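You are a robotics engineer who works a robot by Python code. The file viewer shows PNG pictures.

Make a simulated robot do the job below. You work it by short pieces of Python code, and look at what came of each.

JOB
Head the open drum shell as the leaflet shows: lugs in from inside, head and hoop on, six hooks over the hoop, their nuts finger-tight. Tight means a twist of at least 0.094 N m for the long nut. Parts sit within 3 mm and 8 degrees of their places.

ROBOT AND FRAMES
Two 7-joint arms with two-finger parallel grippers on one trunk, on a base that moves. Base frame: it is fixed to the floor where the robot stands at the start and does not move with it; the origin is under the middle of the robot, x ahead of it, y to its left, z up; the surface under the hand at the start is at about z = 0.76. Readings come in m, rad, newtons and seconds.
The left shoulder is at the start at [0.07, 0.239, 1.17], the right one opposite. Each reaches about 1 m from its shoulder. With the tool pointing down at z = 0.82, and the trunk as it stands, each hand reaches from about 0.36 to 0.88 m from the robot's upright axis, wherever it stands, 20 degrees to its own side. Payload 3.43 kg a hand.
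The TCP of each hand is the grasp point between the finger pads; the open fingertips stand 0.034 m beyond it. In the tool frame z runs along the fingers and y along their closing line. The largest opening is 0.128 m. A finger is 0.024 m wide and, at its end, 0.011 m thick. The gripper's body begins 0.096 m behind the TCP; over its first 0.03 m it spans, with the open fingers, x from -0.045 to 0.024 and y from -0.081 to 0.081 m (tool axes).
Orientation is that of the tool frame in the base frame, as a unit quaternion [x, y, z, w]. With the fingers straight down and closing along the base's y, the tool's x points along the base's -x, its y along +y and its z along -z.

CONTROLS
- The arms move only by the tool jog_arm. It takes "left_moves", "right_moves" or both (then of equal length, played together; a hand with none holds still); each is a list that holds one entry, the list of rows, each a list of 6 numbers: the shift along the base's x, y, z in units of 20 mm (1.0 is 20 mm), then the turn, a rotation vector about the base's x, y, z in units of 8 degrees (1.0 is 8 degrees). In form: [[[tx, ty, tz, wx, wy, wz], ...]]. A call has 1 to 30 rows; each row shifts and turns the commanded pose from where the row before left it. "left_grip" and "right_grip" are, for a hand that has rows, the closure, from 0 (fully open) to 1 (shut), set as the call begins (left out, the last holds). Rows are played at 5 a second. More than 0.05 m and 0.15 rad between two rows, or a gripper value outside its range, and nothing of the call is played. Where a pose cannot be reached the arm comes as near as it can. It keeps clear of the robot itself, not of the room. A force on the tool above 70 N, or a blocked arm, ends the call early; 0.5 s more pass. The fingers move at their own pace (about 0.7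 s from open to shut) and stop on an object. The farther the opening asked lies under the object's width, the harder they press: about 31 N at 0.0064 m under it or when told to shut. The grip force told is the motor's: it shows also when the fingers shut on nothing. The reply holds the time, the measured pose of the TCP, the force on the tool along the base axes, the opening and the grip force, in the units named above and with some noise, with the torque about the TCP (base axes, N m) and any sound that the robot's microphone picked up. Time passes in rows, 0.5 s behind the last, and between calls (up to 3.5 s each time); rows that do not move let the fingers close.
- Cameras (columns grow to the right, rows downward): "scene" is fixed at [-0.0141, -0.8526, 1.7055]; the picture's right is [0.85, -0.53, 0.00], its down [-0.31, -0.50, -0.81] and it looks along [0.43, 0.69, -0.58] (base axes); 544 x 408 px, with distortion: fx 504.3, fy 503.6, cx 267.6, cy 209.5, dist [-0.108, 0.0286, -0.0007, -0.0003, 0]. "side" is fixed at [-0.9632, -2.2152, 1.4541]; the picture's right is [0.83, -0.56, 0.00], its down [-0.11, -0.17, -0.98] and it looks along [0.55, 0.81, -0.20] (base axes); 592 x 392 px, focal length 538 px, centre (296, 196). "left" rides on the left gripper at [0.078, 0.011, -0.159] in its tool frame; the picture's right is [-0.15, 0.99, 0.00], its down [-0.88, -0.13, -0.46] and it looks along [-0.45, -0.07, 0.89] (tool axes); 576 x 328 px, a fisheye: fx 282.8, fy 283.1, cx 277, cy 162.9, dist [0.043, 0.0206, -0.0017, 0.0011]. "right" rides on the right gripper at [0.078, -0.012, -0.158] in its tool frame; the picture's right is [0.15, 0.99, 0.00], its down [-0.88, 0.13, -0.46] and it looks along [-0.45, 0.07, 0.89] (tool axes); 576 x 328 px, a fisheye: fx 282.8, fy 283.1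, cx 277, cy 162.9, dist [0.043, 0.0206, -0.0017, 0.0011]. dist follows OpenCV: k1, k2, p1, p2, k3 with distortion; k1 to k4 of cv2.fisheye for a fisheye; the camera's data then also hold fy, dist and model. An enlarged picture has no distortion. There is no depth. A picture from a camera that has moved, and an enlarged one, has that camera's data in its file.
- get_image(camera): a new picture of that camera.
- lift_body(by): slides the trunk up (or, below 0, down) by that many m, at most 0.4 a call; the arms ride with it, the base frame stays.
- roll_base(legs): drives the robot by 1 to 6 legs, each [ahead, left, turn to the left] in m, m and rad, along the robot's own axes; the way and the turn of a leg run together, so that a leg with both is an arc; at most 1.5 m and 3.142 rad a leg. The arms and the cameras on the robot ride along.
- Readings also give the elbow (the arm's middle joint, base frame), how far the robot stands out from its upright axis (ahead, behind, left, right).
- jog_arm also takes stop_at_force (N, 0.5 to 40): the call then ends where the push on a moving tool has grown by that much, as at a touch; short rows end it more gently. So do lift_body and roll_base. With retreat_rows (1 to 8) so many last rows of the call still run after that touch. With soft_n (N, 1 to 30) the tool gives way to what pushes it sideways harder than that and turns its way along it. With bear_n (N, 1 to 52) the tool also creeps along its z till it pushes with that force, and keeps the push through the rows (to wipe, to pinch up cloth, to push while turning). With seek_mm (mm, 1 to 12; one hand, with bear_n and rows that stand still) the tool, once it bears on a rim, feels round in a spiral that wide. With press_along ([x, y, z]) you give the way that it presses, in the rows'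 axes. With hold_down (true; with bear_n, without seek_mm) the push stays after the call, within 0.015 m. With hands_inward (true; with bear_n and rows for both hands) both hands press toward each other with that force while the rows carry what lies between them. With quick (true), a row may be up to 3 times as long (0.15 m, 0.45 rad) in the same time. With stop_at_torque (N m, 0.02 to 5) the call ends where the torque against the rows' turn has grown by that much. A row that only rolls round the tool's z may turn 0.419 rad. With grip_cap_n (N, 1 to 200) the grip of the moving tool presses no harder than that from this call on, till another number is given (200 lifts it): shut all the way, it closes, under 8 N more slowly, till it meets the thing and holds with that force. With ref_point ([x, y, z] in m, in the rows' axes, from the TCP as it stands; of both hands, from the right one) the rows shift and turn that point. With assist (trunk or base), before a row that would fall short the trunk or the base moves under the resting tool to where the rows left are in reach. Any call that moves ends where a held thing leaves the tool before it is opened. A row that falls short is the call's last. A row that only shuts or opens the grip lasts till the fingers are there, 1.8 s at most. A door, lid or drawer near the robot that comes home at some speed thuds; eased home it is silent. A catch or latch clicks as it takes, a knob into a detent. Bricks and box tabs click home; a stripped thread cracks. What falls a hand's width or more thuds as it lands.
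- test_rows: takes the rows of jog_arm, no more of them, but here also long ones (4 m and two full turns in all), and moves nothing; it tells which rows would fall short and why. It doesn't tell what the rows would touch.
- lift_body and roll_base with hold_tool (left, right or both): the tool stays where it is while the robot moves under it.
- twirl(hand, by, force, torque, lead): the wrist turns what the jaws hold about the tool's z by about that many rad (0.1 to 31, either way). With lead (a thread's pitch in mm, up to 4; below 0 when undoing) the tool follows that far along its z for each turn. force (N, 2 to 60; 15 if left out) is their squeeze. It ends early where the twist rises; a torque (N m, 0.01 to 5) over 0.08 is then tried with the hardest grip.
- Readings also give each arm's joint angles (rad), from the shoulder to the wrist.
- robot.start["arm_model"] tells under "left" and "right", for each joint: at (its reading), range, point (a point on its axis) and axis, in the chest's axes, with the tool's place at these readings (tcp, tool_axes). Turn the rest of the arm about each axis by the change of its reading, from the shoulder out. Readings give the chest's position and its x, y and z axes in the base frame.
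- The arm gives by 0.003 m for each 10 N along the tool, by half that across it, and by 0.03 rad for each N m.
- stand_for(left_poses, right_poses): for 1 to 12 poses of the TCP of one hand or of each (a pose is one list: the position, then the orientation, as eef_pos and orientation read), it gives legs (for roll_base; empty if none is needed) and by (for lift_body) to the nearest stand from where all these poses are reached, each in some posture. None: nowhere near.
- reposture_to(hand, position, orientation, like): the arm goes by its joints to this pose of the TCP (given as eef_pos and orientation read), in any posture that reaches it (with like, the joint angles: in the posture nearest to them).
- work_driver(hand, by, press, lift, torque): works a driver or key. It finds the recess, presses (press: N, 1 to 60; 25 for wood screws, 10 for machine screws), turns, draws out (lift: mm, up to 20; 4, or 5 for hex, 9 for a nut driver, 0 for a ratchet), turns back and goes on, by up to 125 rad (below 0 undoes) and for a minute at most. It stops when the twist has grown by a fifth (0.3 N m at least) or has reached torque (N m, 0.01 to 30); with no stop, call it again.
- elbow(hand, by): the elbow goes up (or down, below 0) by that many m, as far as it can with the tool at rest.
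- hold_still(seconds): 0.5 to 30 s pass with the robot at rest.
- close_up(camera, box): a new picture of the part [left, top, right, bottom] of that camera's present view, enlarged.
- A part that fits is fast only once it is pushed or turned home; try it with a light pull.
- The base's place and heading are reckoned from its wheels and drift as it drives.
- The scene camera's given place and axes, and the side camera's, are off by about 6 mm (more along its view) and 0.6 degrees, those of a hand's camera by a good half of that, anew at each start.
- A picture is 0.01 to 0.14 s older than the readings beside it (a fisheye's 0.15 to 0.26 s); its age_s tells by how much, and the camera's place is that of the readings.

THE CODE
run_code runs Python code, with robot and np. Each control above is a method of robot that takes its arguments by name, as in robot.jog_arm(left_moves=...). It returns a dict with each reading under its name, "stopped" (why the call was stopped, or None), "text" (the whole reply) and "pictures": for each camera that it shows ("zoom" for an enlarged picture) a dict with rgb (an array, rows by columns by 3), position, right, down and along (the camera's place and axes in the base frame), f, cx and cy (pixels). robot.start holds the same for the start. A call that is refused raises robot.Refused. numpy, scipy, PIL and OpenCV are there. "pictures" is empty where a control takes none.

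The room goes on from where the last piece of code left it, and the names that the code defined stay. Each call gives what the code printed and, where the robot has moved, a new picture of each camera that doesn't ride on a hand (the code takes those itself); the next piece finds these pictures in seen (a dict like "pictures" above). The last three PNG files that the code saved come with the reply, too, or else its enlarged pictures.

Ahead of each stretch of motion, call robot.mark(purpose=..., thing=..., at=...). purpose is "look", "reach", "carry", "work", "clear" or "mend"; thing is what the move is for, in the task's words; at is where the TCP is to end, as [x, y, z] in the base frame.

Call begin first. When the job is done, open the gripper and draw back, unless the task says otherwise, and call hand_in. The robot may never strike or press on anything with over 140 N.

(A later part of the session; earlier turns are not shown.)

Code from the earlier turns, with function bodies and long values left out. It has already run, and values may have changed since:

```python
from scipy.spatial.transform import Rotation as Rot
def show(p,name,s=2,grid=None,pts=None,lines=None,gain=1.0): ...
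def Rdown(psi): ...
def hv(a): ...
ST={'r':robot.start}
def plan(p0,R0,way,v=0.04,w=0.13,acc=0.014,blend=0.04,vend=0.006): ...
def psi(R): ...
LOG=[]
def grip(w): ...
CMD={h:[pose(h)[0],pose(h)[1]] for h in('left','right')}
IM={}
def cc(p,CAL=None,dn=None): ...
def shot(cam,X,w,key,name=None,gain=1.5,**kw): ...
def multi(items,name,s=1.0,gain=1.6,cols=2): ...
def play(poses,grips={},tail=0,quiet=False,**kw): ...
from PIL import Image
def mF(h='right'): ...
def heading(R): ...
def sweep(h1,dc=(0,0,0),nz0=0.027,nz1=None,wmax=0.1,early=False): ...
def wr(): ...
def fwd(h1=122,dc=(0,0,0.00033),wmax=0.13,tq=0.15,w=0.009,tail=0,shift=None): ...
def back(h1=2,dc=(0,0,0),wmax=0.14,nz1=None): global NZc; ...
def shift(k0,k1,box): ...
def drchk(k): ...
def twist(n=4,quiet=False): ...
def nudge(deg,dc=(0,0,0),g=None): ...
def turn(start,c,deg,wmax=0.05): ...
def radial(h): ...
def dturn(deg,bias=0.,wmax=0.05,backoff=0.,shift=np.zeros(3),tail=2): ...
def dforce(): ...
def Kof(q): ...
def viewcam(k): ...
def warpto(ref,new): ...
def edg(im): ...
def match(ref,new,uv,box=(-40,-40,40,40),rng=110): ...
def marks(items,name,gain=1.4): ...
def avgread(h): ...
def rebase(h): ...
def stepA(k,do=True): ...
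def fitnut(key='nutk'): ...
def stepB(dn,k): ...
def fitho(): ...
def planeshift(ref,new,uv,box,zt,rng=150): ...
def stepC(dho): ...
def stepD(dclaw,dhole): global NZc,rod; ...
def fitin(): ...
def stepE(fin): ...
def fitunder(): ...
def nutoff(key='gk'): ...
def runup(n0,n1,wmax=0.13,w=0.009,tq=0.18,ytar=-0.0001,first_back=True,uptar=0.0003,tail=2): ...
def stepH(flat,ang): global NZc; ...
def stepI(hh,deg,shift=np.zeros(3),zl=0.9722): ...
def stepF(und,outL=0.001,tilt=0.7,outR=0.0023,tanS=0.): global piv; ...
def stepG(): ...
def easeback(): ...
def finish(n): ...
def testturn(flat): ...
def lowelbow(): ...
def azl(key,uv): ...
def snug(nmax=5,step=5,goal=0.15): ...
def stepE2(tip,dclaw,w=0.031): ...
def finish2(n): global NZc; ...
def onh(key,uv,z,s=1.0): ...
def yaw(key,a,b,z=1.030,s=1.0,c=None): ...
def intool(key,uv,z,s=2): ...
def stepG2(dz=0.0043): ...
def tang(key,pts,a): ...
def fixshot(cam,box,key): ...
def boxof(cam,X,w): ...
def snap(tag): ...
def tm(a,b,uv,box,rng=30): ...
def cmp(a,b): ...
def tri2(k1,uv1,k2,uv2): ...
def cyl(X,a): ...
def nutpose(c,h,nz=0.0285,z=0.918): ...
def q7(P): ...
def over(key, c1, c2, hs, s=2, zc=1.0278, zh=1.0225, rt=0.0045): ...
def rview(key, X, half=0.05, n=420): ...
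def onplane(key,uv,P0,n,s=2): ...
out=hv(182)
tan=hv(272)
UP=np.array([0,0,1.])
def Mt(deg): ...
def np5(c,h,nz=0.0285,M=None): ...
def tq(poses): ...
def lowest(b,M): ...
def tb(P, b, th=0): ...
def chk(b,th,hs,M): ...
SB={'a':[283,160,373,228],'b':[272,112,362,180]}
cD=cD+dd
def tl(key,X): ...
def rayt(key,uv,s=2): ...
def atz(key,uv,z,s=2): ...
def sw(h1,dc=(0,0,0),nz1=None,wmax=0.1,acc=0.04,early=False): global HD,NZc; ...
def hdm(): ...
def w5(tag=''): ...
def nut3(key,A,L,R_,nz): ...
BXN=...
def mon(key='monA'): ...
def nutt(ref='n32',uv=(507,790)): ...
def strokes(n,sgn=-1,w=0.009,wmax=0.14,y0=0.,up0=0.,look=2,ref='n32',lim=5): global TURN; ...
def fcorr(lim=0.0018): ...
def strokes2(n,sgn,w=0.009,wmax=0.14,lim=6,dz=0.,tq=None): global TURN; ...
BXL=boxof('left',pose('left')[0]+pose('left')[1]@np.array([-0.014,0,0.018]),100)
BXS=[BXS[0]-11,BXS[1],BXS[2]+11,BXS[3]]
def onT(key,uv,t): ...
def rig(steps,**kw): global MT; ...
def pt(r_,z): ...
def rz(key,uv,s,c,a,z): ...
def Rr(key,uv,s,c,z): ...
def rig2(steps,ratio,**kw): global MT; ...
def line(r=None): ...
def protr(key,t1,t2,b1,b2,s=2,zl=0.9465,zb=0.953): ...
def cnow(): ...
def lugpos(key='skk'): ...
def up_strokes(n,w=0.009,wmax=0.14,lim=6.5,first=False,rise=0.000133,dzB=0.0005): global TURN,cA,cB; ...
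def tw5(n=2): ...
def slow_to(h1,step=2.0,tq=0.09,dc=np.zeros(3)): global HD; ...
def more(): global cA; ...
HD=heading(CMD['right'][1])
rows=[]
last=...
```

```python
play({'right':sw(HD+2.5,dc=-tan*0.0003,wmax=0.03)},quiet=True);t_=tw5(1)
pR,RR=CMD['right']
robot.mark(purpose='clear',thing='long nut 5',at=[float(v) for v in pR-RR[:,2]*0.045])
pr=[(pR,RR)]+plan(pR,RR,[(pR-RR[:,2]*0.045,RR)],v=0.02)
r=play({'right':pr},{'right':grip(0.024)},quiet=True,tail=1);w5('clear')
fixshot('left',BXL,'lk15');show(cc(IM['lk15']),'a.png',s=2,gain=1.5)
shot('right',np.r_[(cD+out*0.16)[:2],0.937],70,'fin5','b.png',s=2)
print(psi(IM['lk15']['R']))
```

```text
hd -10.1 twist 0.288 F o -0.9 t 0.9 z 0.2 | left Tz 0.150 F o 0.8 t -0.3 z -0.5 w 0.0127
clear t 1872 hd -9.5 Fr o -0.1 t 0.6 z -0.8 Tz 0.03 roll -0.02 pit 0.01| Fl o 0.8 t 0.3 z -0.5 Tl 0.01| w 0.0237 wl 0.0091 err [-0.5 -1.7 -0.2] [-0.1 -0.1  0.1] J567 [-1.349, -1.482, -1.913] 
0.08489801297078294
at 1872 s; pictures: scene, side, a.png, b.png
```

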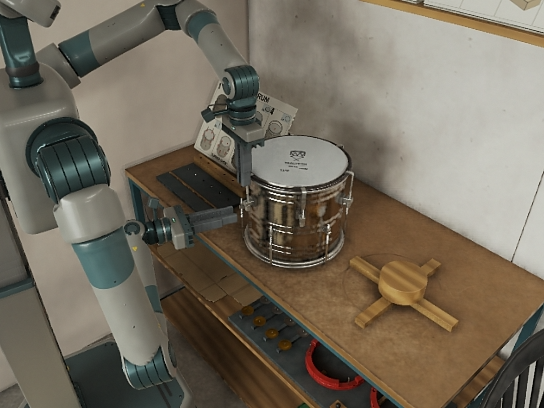

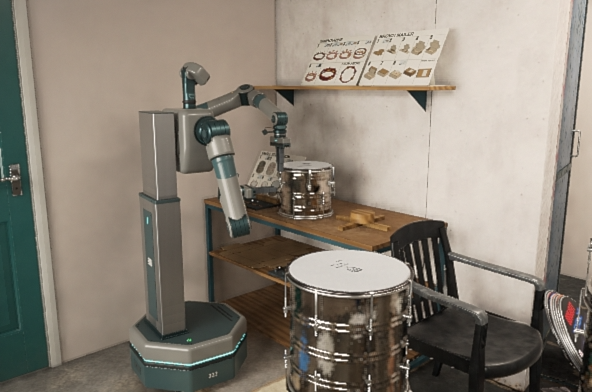

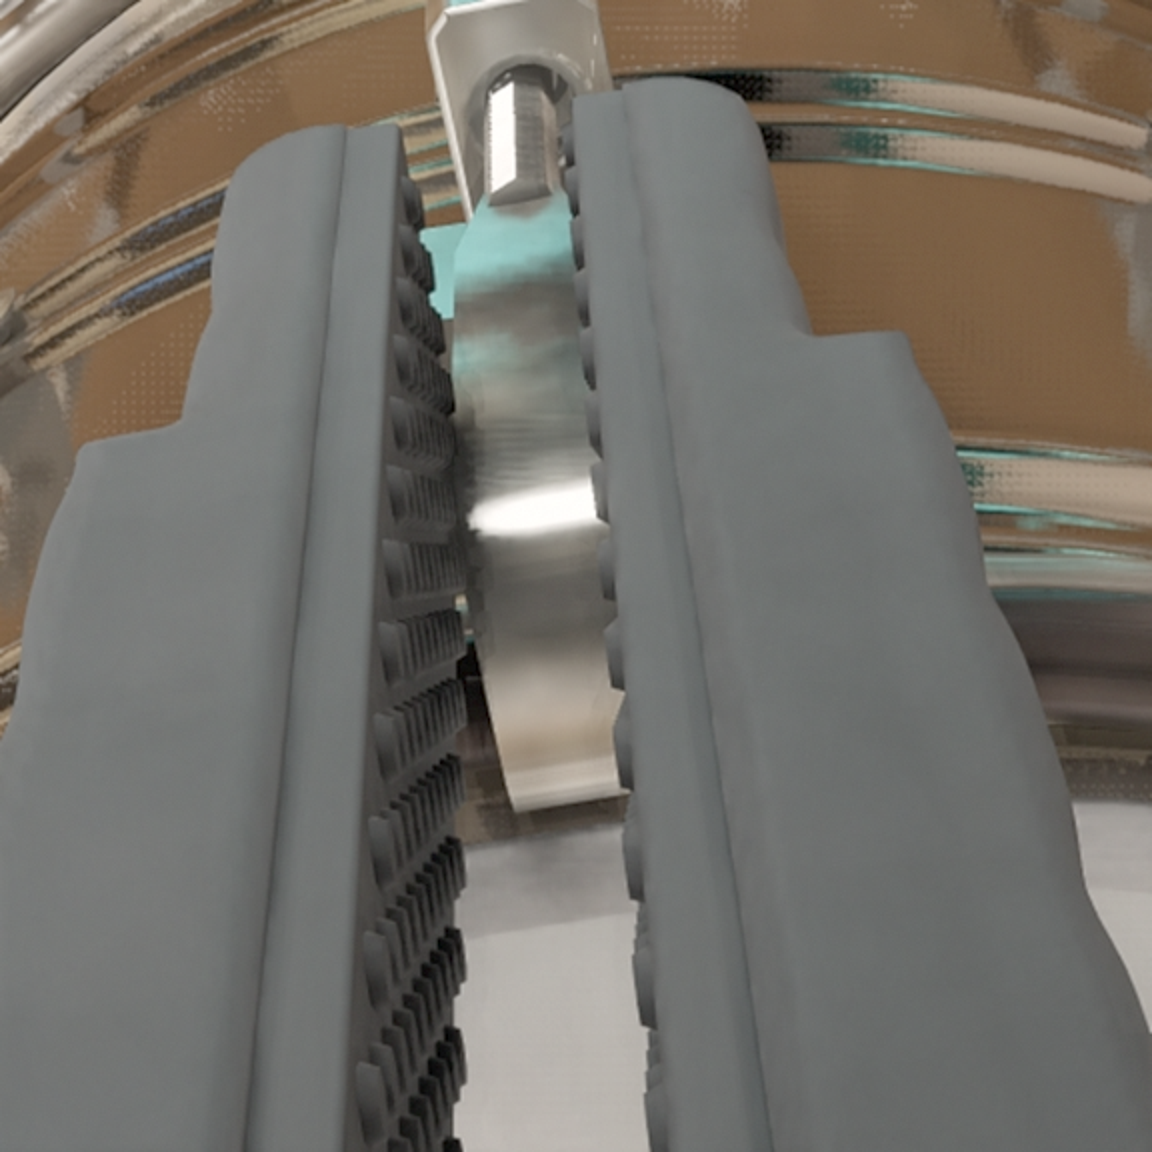

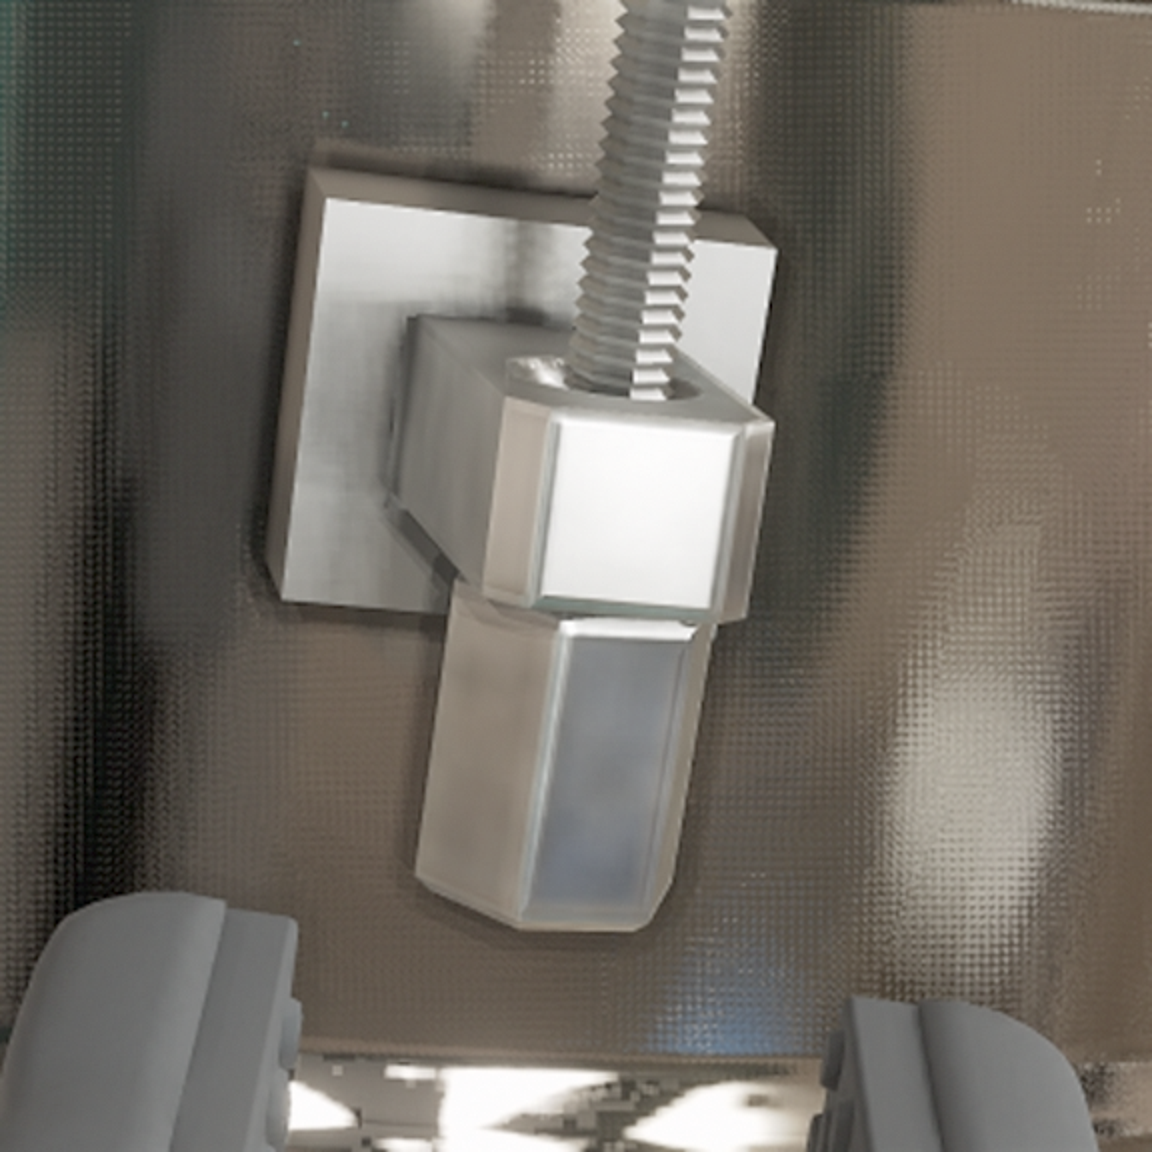

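```python
pL,RL=CMD['left'];tgt=(np.r_[(pL+out*0.002)[:2],1.088],Rdown(2))
robot.mark(purpose='clear',thing='hook 5',at=[float(v) for v in tgt[0]])
pl=[(pL,RL)]+plan(pL,RL,[(pL+UP*0.025+out*0.001,RL,0.008),tgt],v=0.02)
r=play({'left':pl},{'left':grip(0.030)},quiet=True,tail=1)
shot('left',np.r_[(cD+out*0.158)[:2],1.01],100,'f5','a.png',s=2)
fixshot('scene',SB['a'],'mon2a');fixshot('scene',SB['b'],'mon2b');fixshot('scene',BXS,'sk8')
multi([cc(IM[k]) for k in('mon0a','mon2a','mon0b','mon2b')],'b.png',s=1.4,gain=1.2,cols=2)
show(cc(IM['sk8']),'c.png',s=2,gain=1.3)
```

```text
at 1874 s; pictures: scene, side, a.png, b.png, c.png
```

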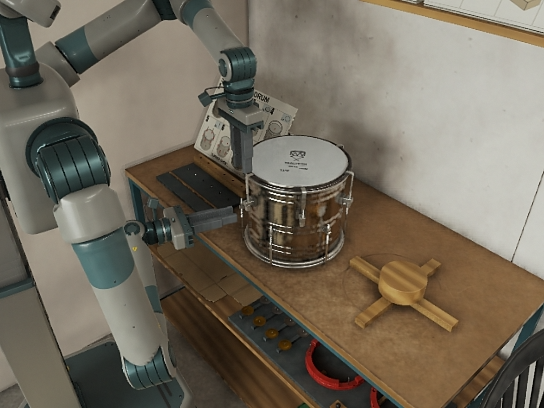

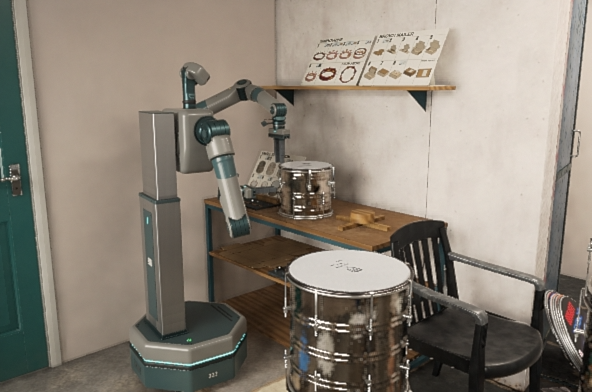

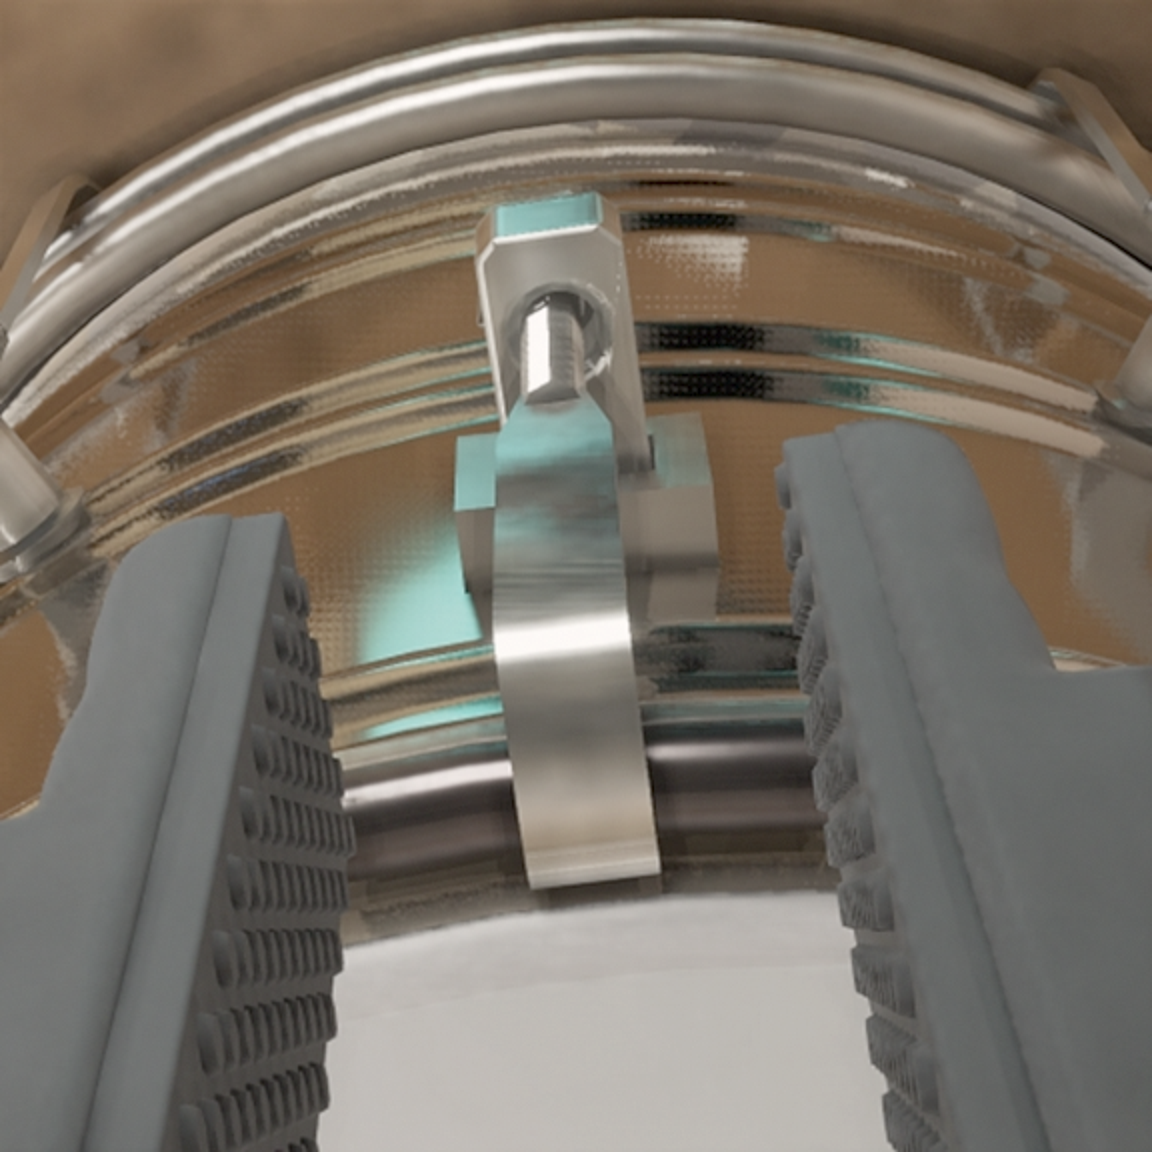

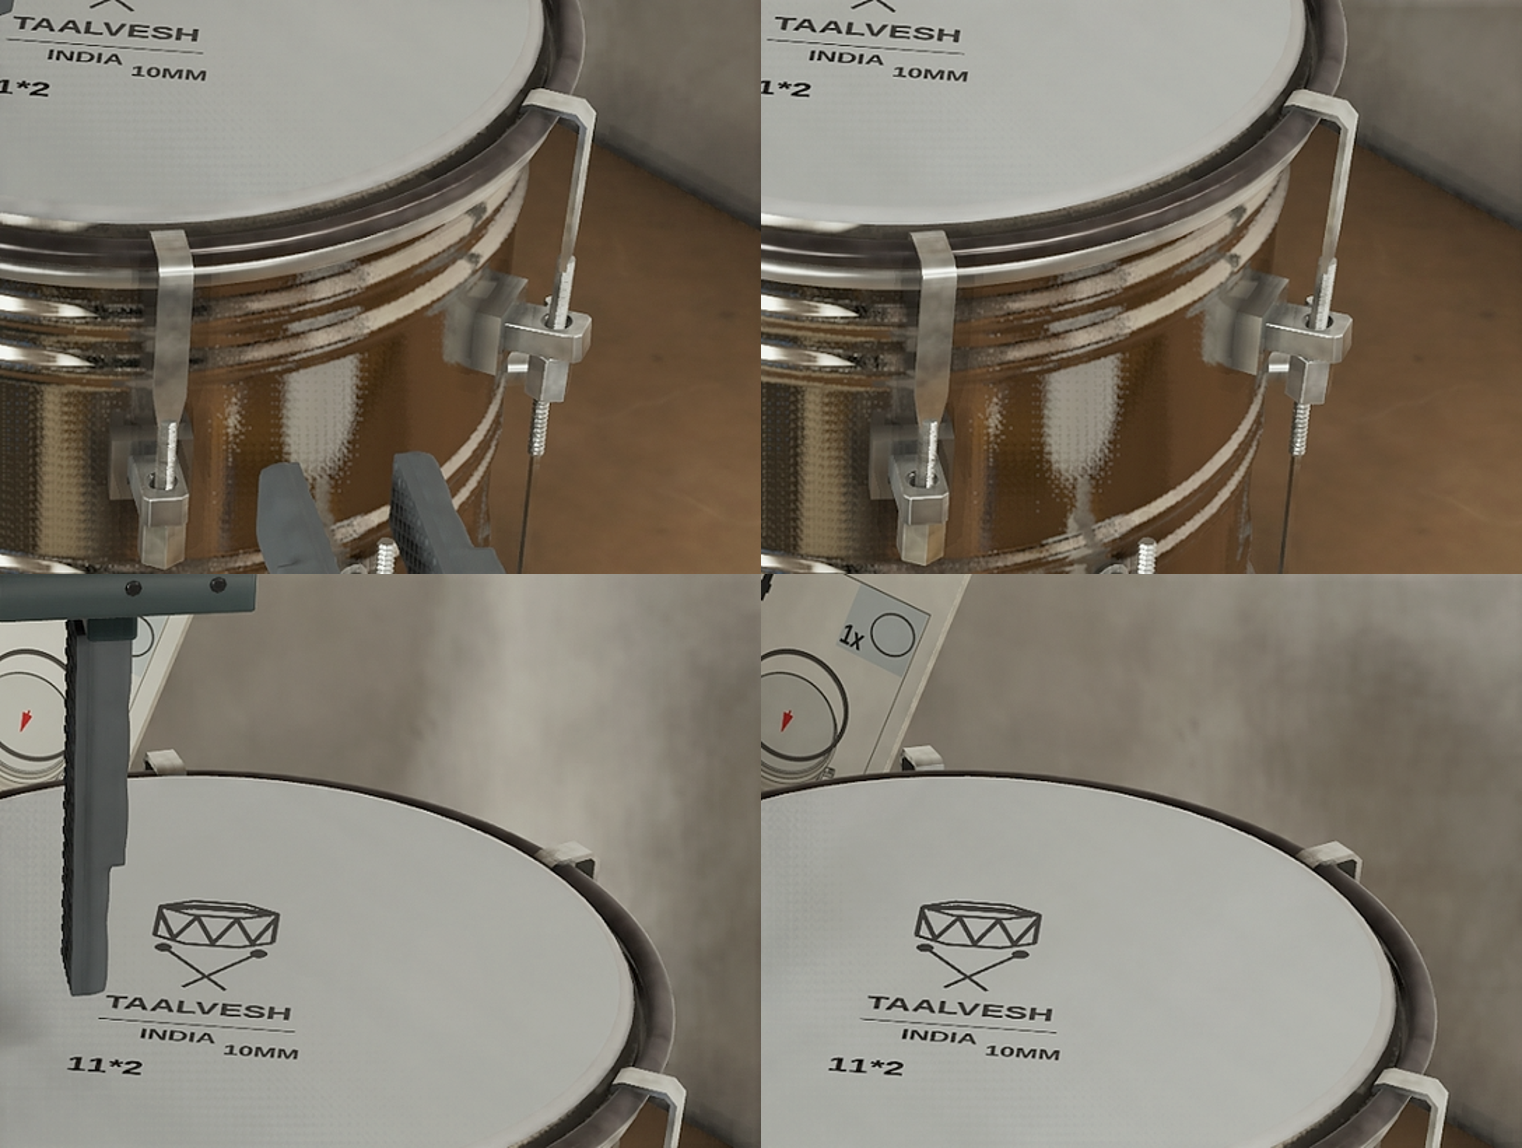

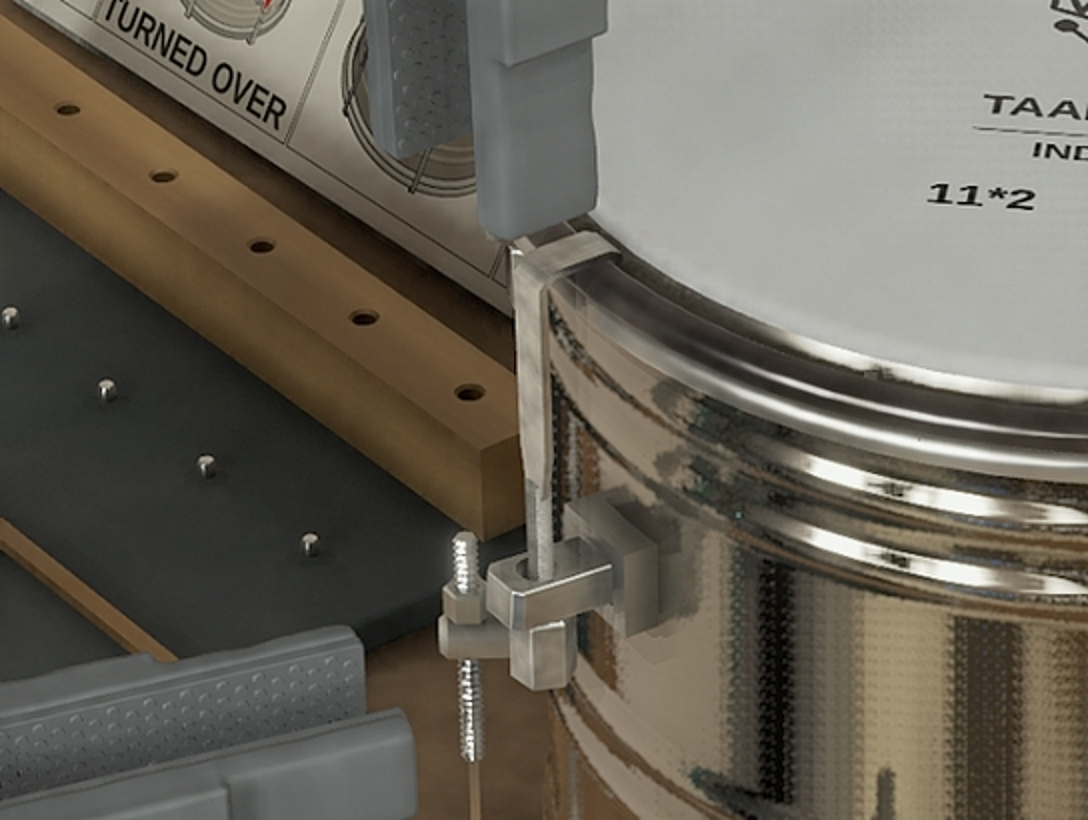

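```python
protr('f5',(494,239),(599,225),(456,510),(713,485),zl=0.9485)
yaw('f5',(531,889),(661,874),1.0278,2)
for nm,uv,z in [('sh L',(496,655),1.031),('sh R',(632,638),1.031),('tip L',(531,889),1.0278),('tip R',(661,874),1.0278),('boss L',(456,510),0.953),('boss R',(713,485),0.953),('rod',(551,305),0.9485)]: print(nm,cyl(onh('f5',uv,z,2),182))
r=robot.get_image(camera='left');Image.fromarray(np.asarray(r['pictures']['left']['rgb'])).resize((1152,656),Image.BICUBIC).save('a.png')
shot('left',np.r_[(cD+hv(121.5)*0.158)[:2],0.98],90,'f4','b.png',s=2)
shot('left',np.r_[(cD+hv(241)*0.158)[:2],0.98],90,'f6','c.png',s=2)
```

```text
f5 stands out 24.9 mm, boss width 24.9, side -1.2
f5 width 10.0 ang 182.2 R 141.4 yaw(ccw) 0.0
sh L r 162.1 t 5.7 z 1031.0
sh R r 162.2 t -4.2 z 1031.0
tip L r 141.4 t 5.6 z 1027.8
tip R r 141.4 t -4.4 z 1027.8
boss L r 145.6 t 11.7 z 953.0
boss R r 145.0 t -13.2 z 953.0
rod r 163.2 t 0.3 z 948.5
at 1874 s; pictures: a.png, b.png, c.png
```

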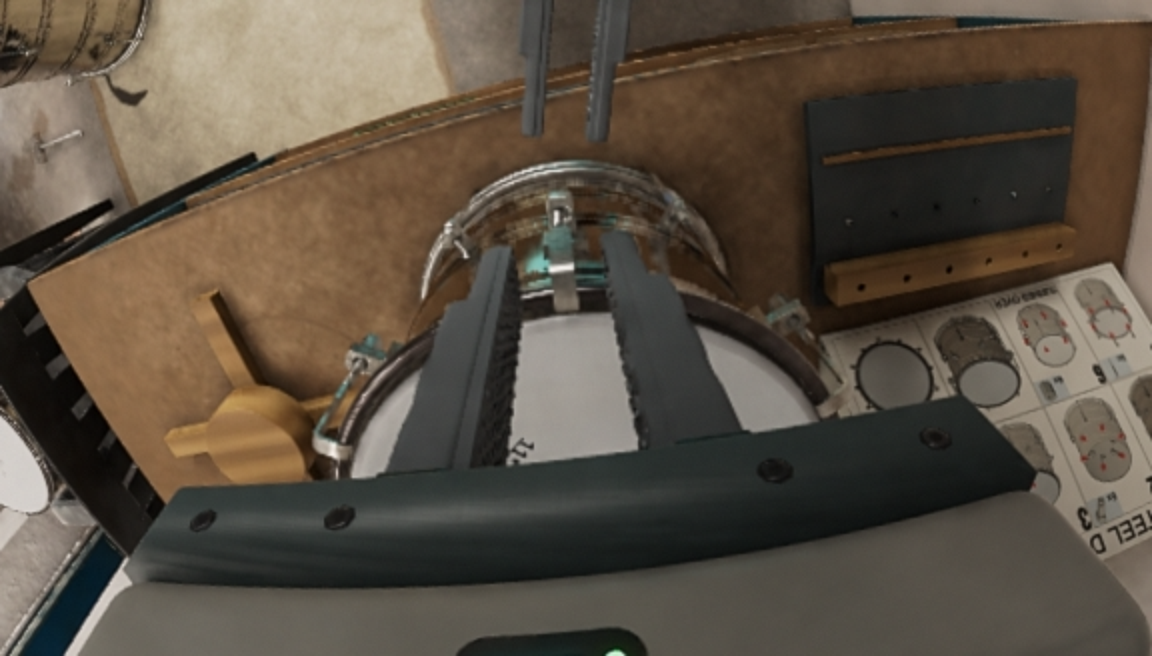

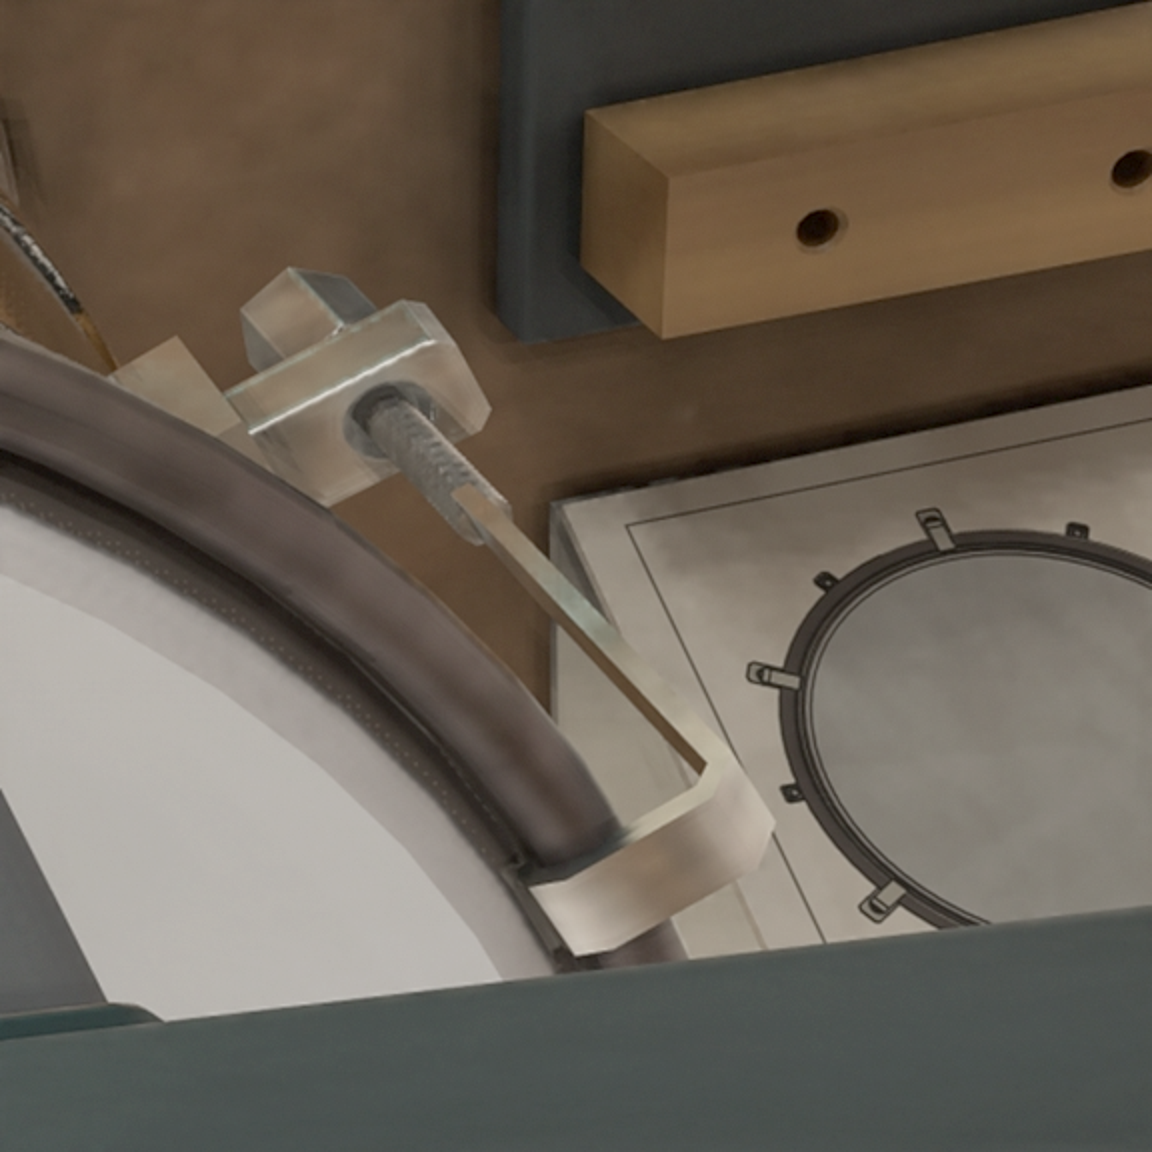

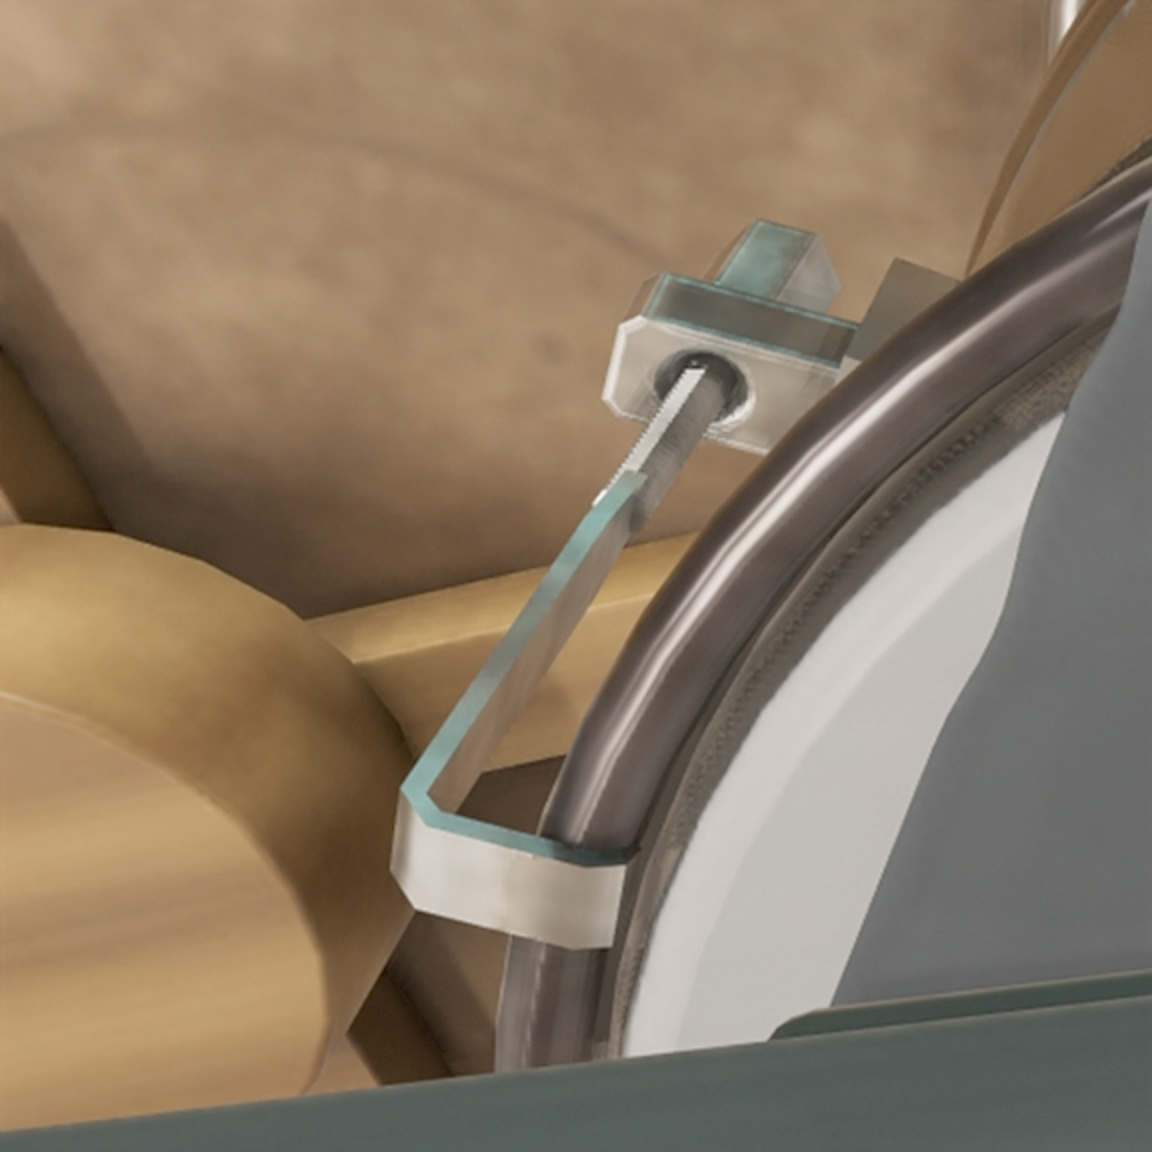

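```python
def report(key,a,end,edge,lugedge,tip,boss=None):
    yaw(key,end[0],end[1],1.0278,2)
    A,B=onh(key,edge[0],1.031,2),onh(key,edge[1],1.031,2);e=np.degrees(np.arctan2(*(B-A)[[1,0]]));print('  side edge yaw %.1f'%((e-a+90)%180-90))
    E=(onh(key,end[0],1.0278,2)+onh(key,end[1],1.0278,2))/2;print('  claw end',cyl(E,a))
    A,B=onh(key,lugedge[0],0.9475,2),onh(key,lugedge[1],0.9485,2);e=np.degrees(np.arctan2(*(B-A)[[1,0]]))
    T=(onh(key,tip[0],0.9485,2)+onh(key,tip[1],0.9485,2))/2
    print('  lug yaw %.1f  at boss'%((e-a+90)%180-90),cyl(A,a),'tip',cyl(T,a),'stands out %.1f'%((T-A)@hv(a)*1e3))
report('f4',121.5,[(529,887),(577,954)],[(563,880),(712,795)],[(250,432),(437,340)],[(451,343),(491,412)])
report('f6',241,[(625,865),(611,946)],[(590,865),(425,827)],[(841,368),(641,316)],[(620,325),(604,398)])
shot('scene',np.r_[(cD+hv(61.5)*0.15)[:2],1.03],30,'h3s3');
multi([cc(IM[k]) for k in('h3s','h3s2','c3_c','h3s3')],'a.png',s=1.2,gain=1.2,cols=2)
```

```text
f4 width 9.9 ang 122.2 R 138.9 yaw(ccw) 2.0
  side edge yaw 3.4
  claw end r 138.9 t 1.7 z 1027.8
  lug yaw -3.0  at boss r 143.3 t 9.0 z 947.5 tip r 166.6 t 1.0 z 948.5 stands out 23.2
f6 width 9.9 ang 240.4 R 142.4 yaw(ccw) 7.4
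  side edge yaw 6.4
  claw end r 142.3 t -1.6 z 1027.8
  lug yaw 4.4  at boss r 145.6 t -8.2 z 947.5 tip r 169.0 t 0.6 z 948.5 stands out 23.4
at 1874 s; pictures: a.png
```

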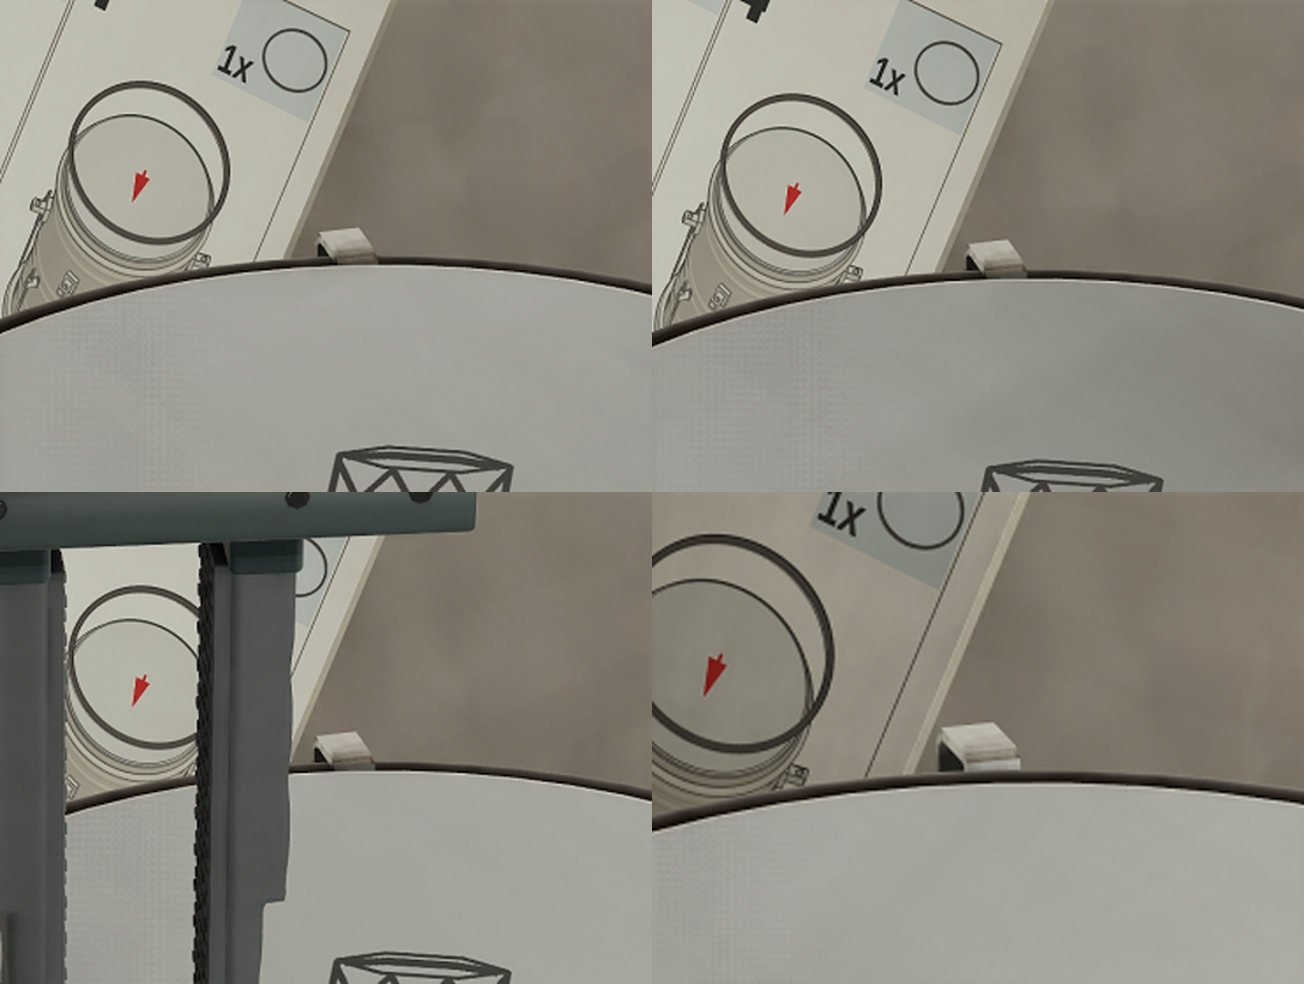

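```python
shot('right',np.r_[(cD+hv(241)*0.159)[:2],0.94],50,'f6r')
multi([cc(IM[k]) for k in('fin6','p6b','f6r','hy6','hy6d','c6_c')],'a.png',s=0.95,gain=1.5,cols=3)
show(cc(IM['f6r']),'b.png',s=2,gain=1.5);show(cc(IM['fin6']),'c.png',s=2,gain=1.5)
```

```text
at 1874 s; pictures: a.png, b.png, c.png
```

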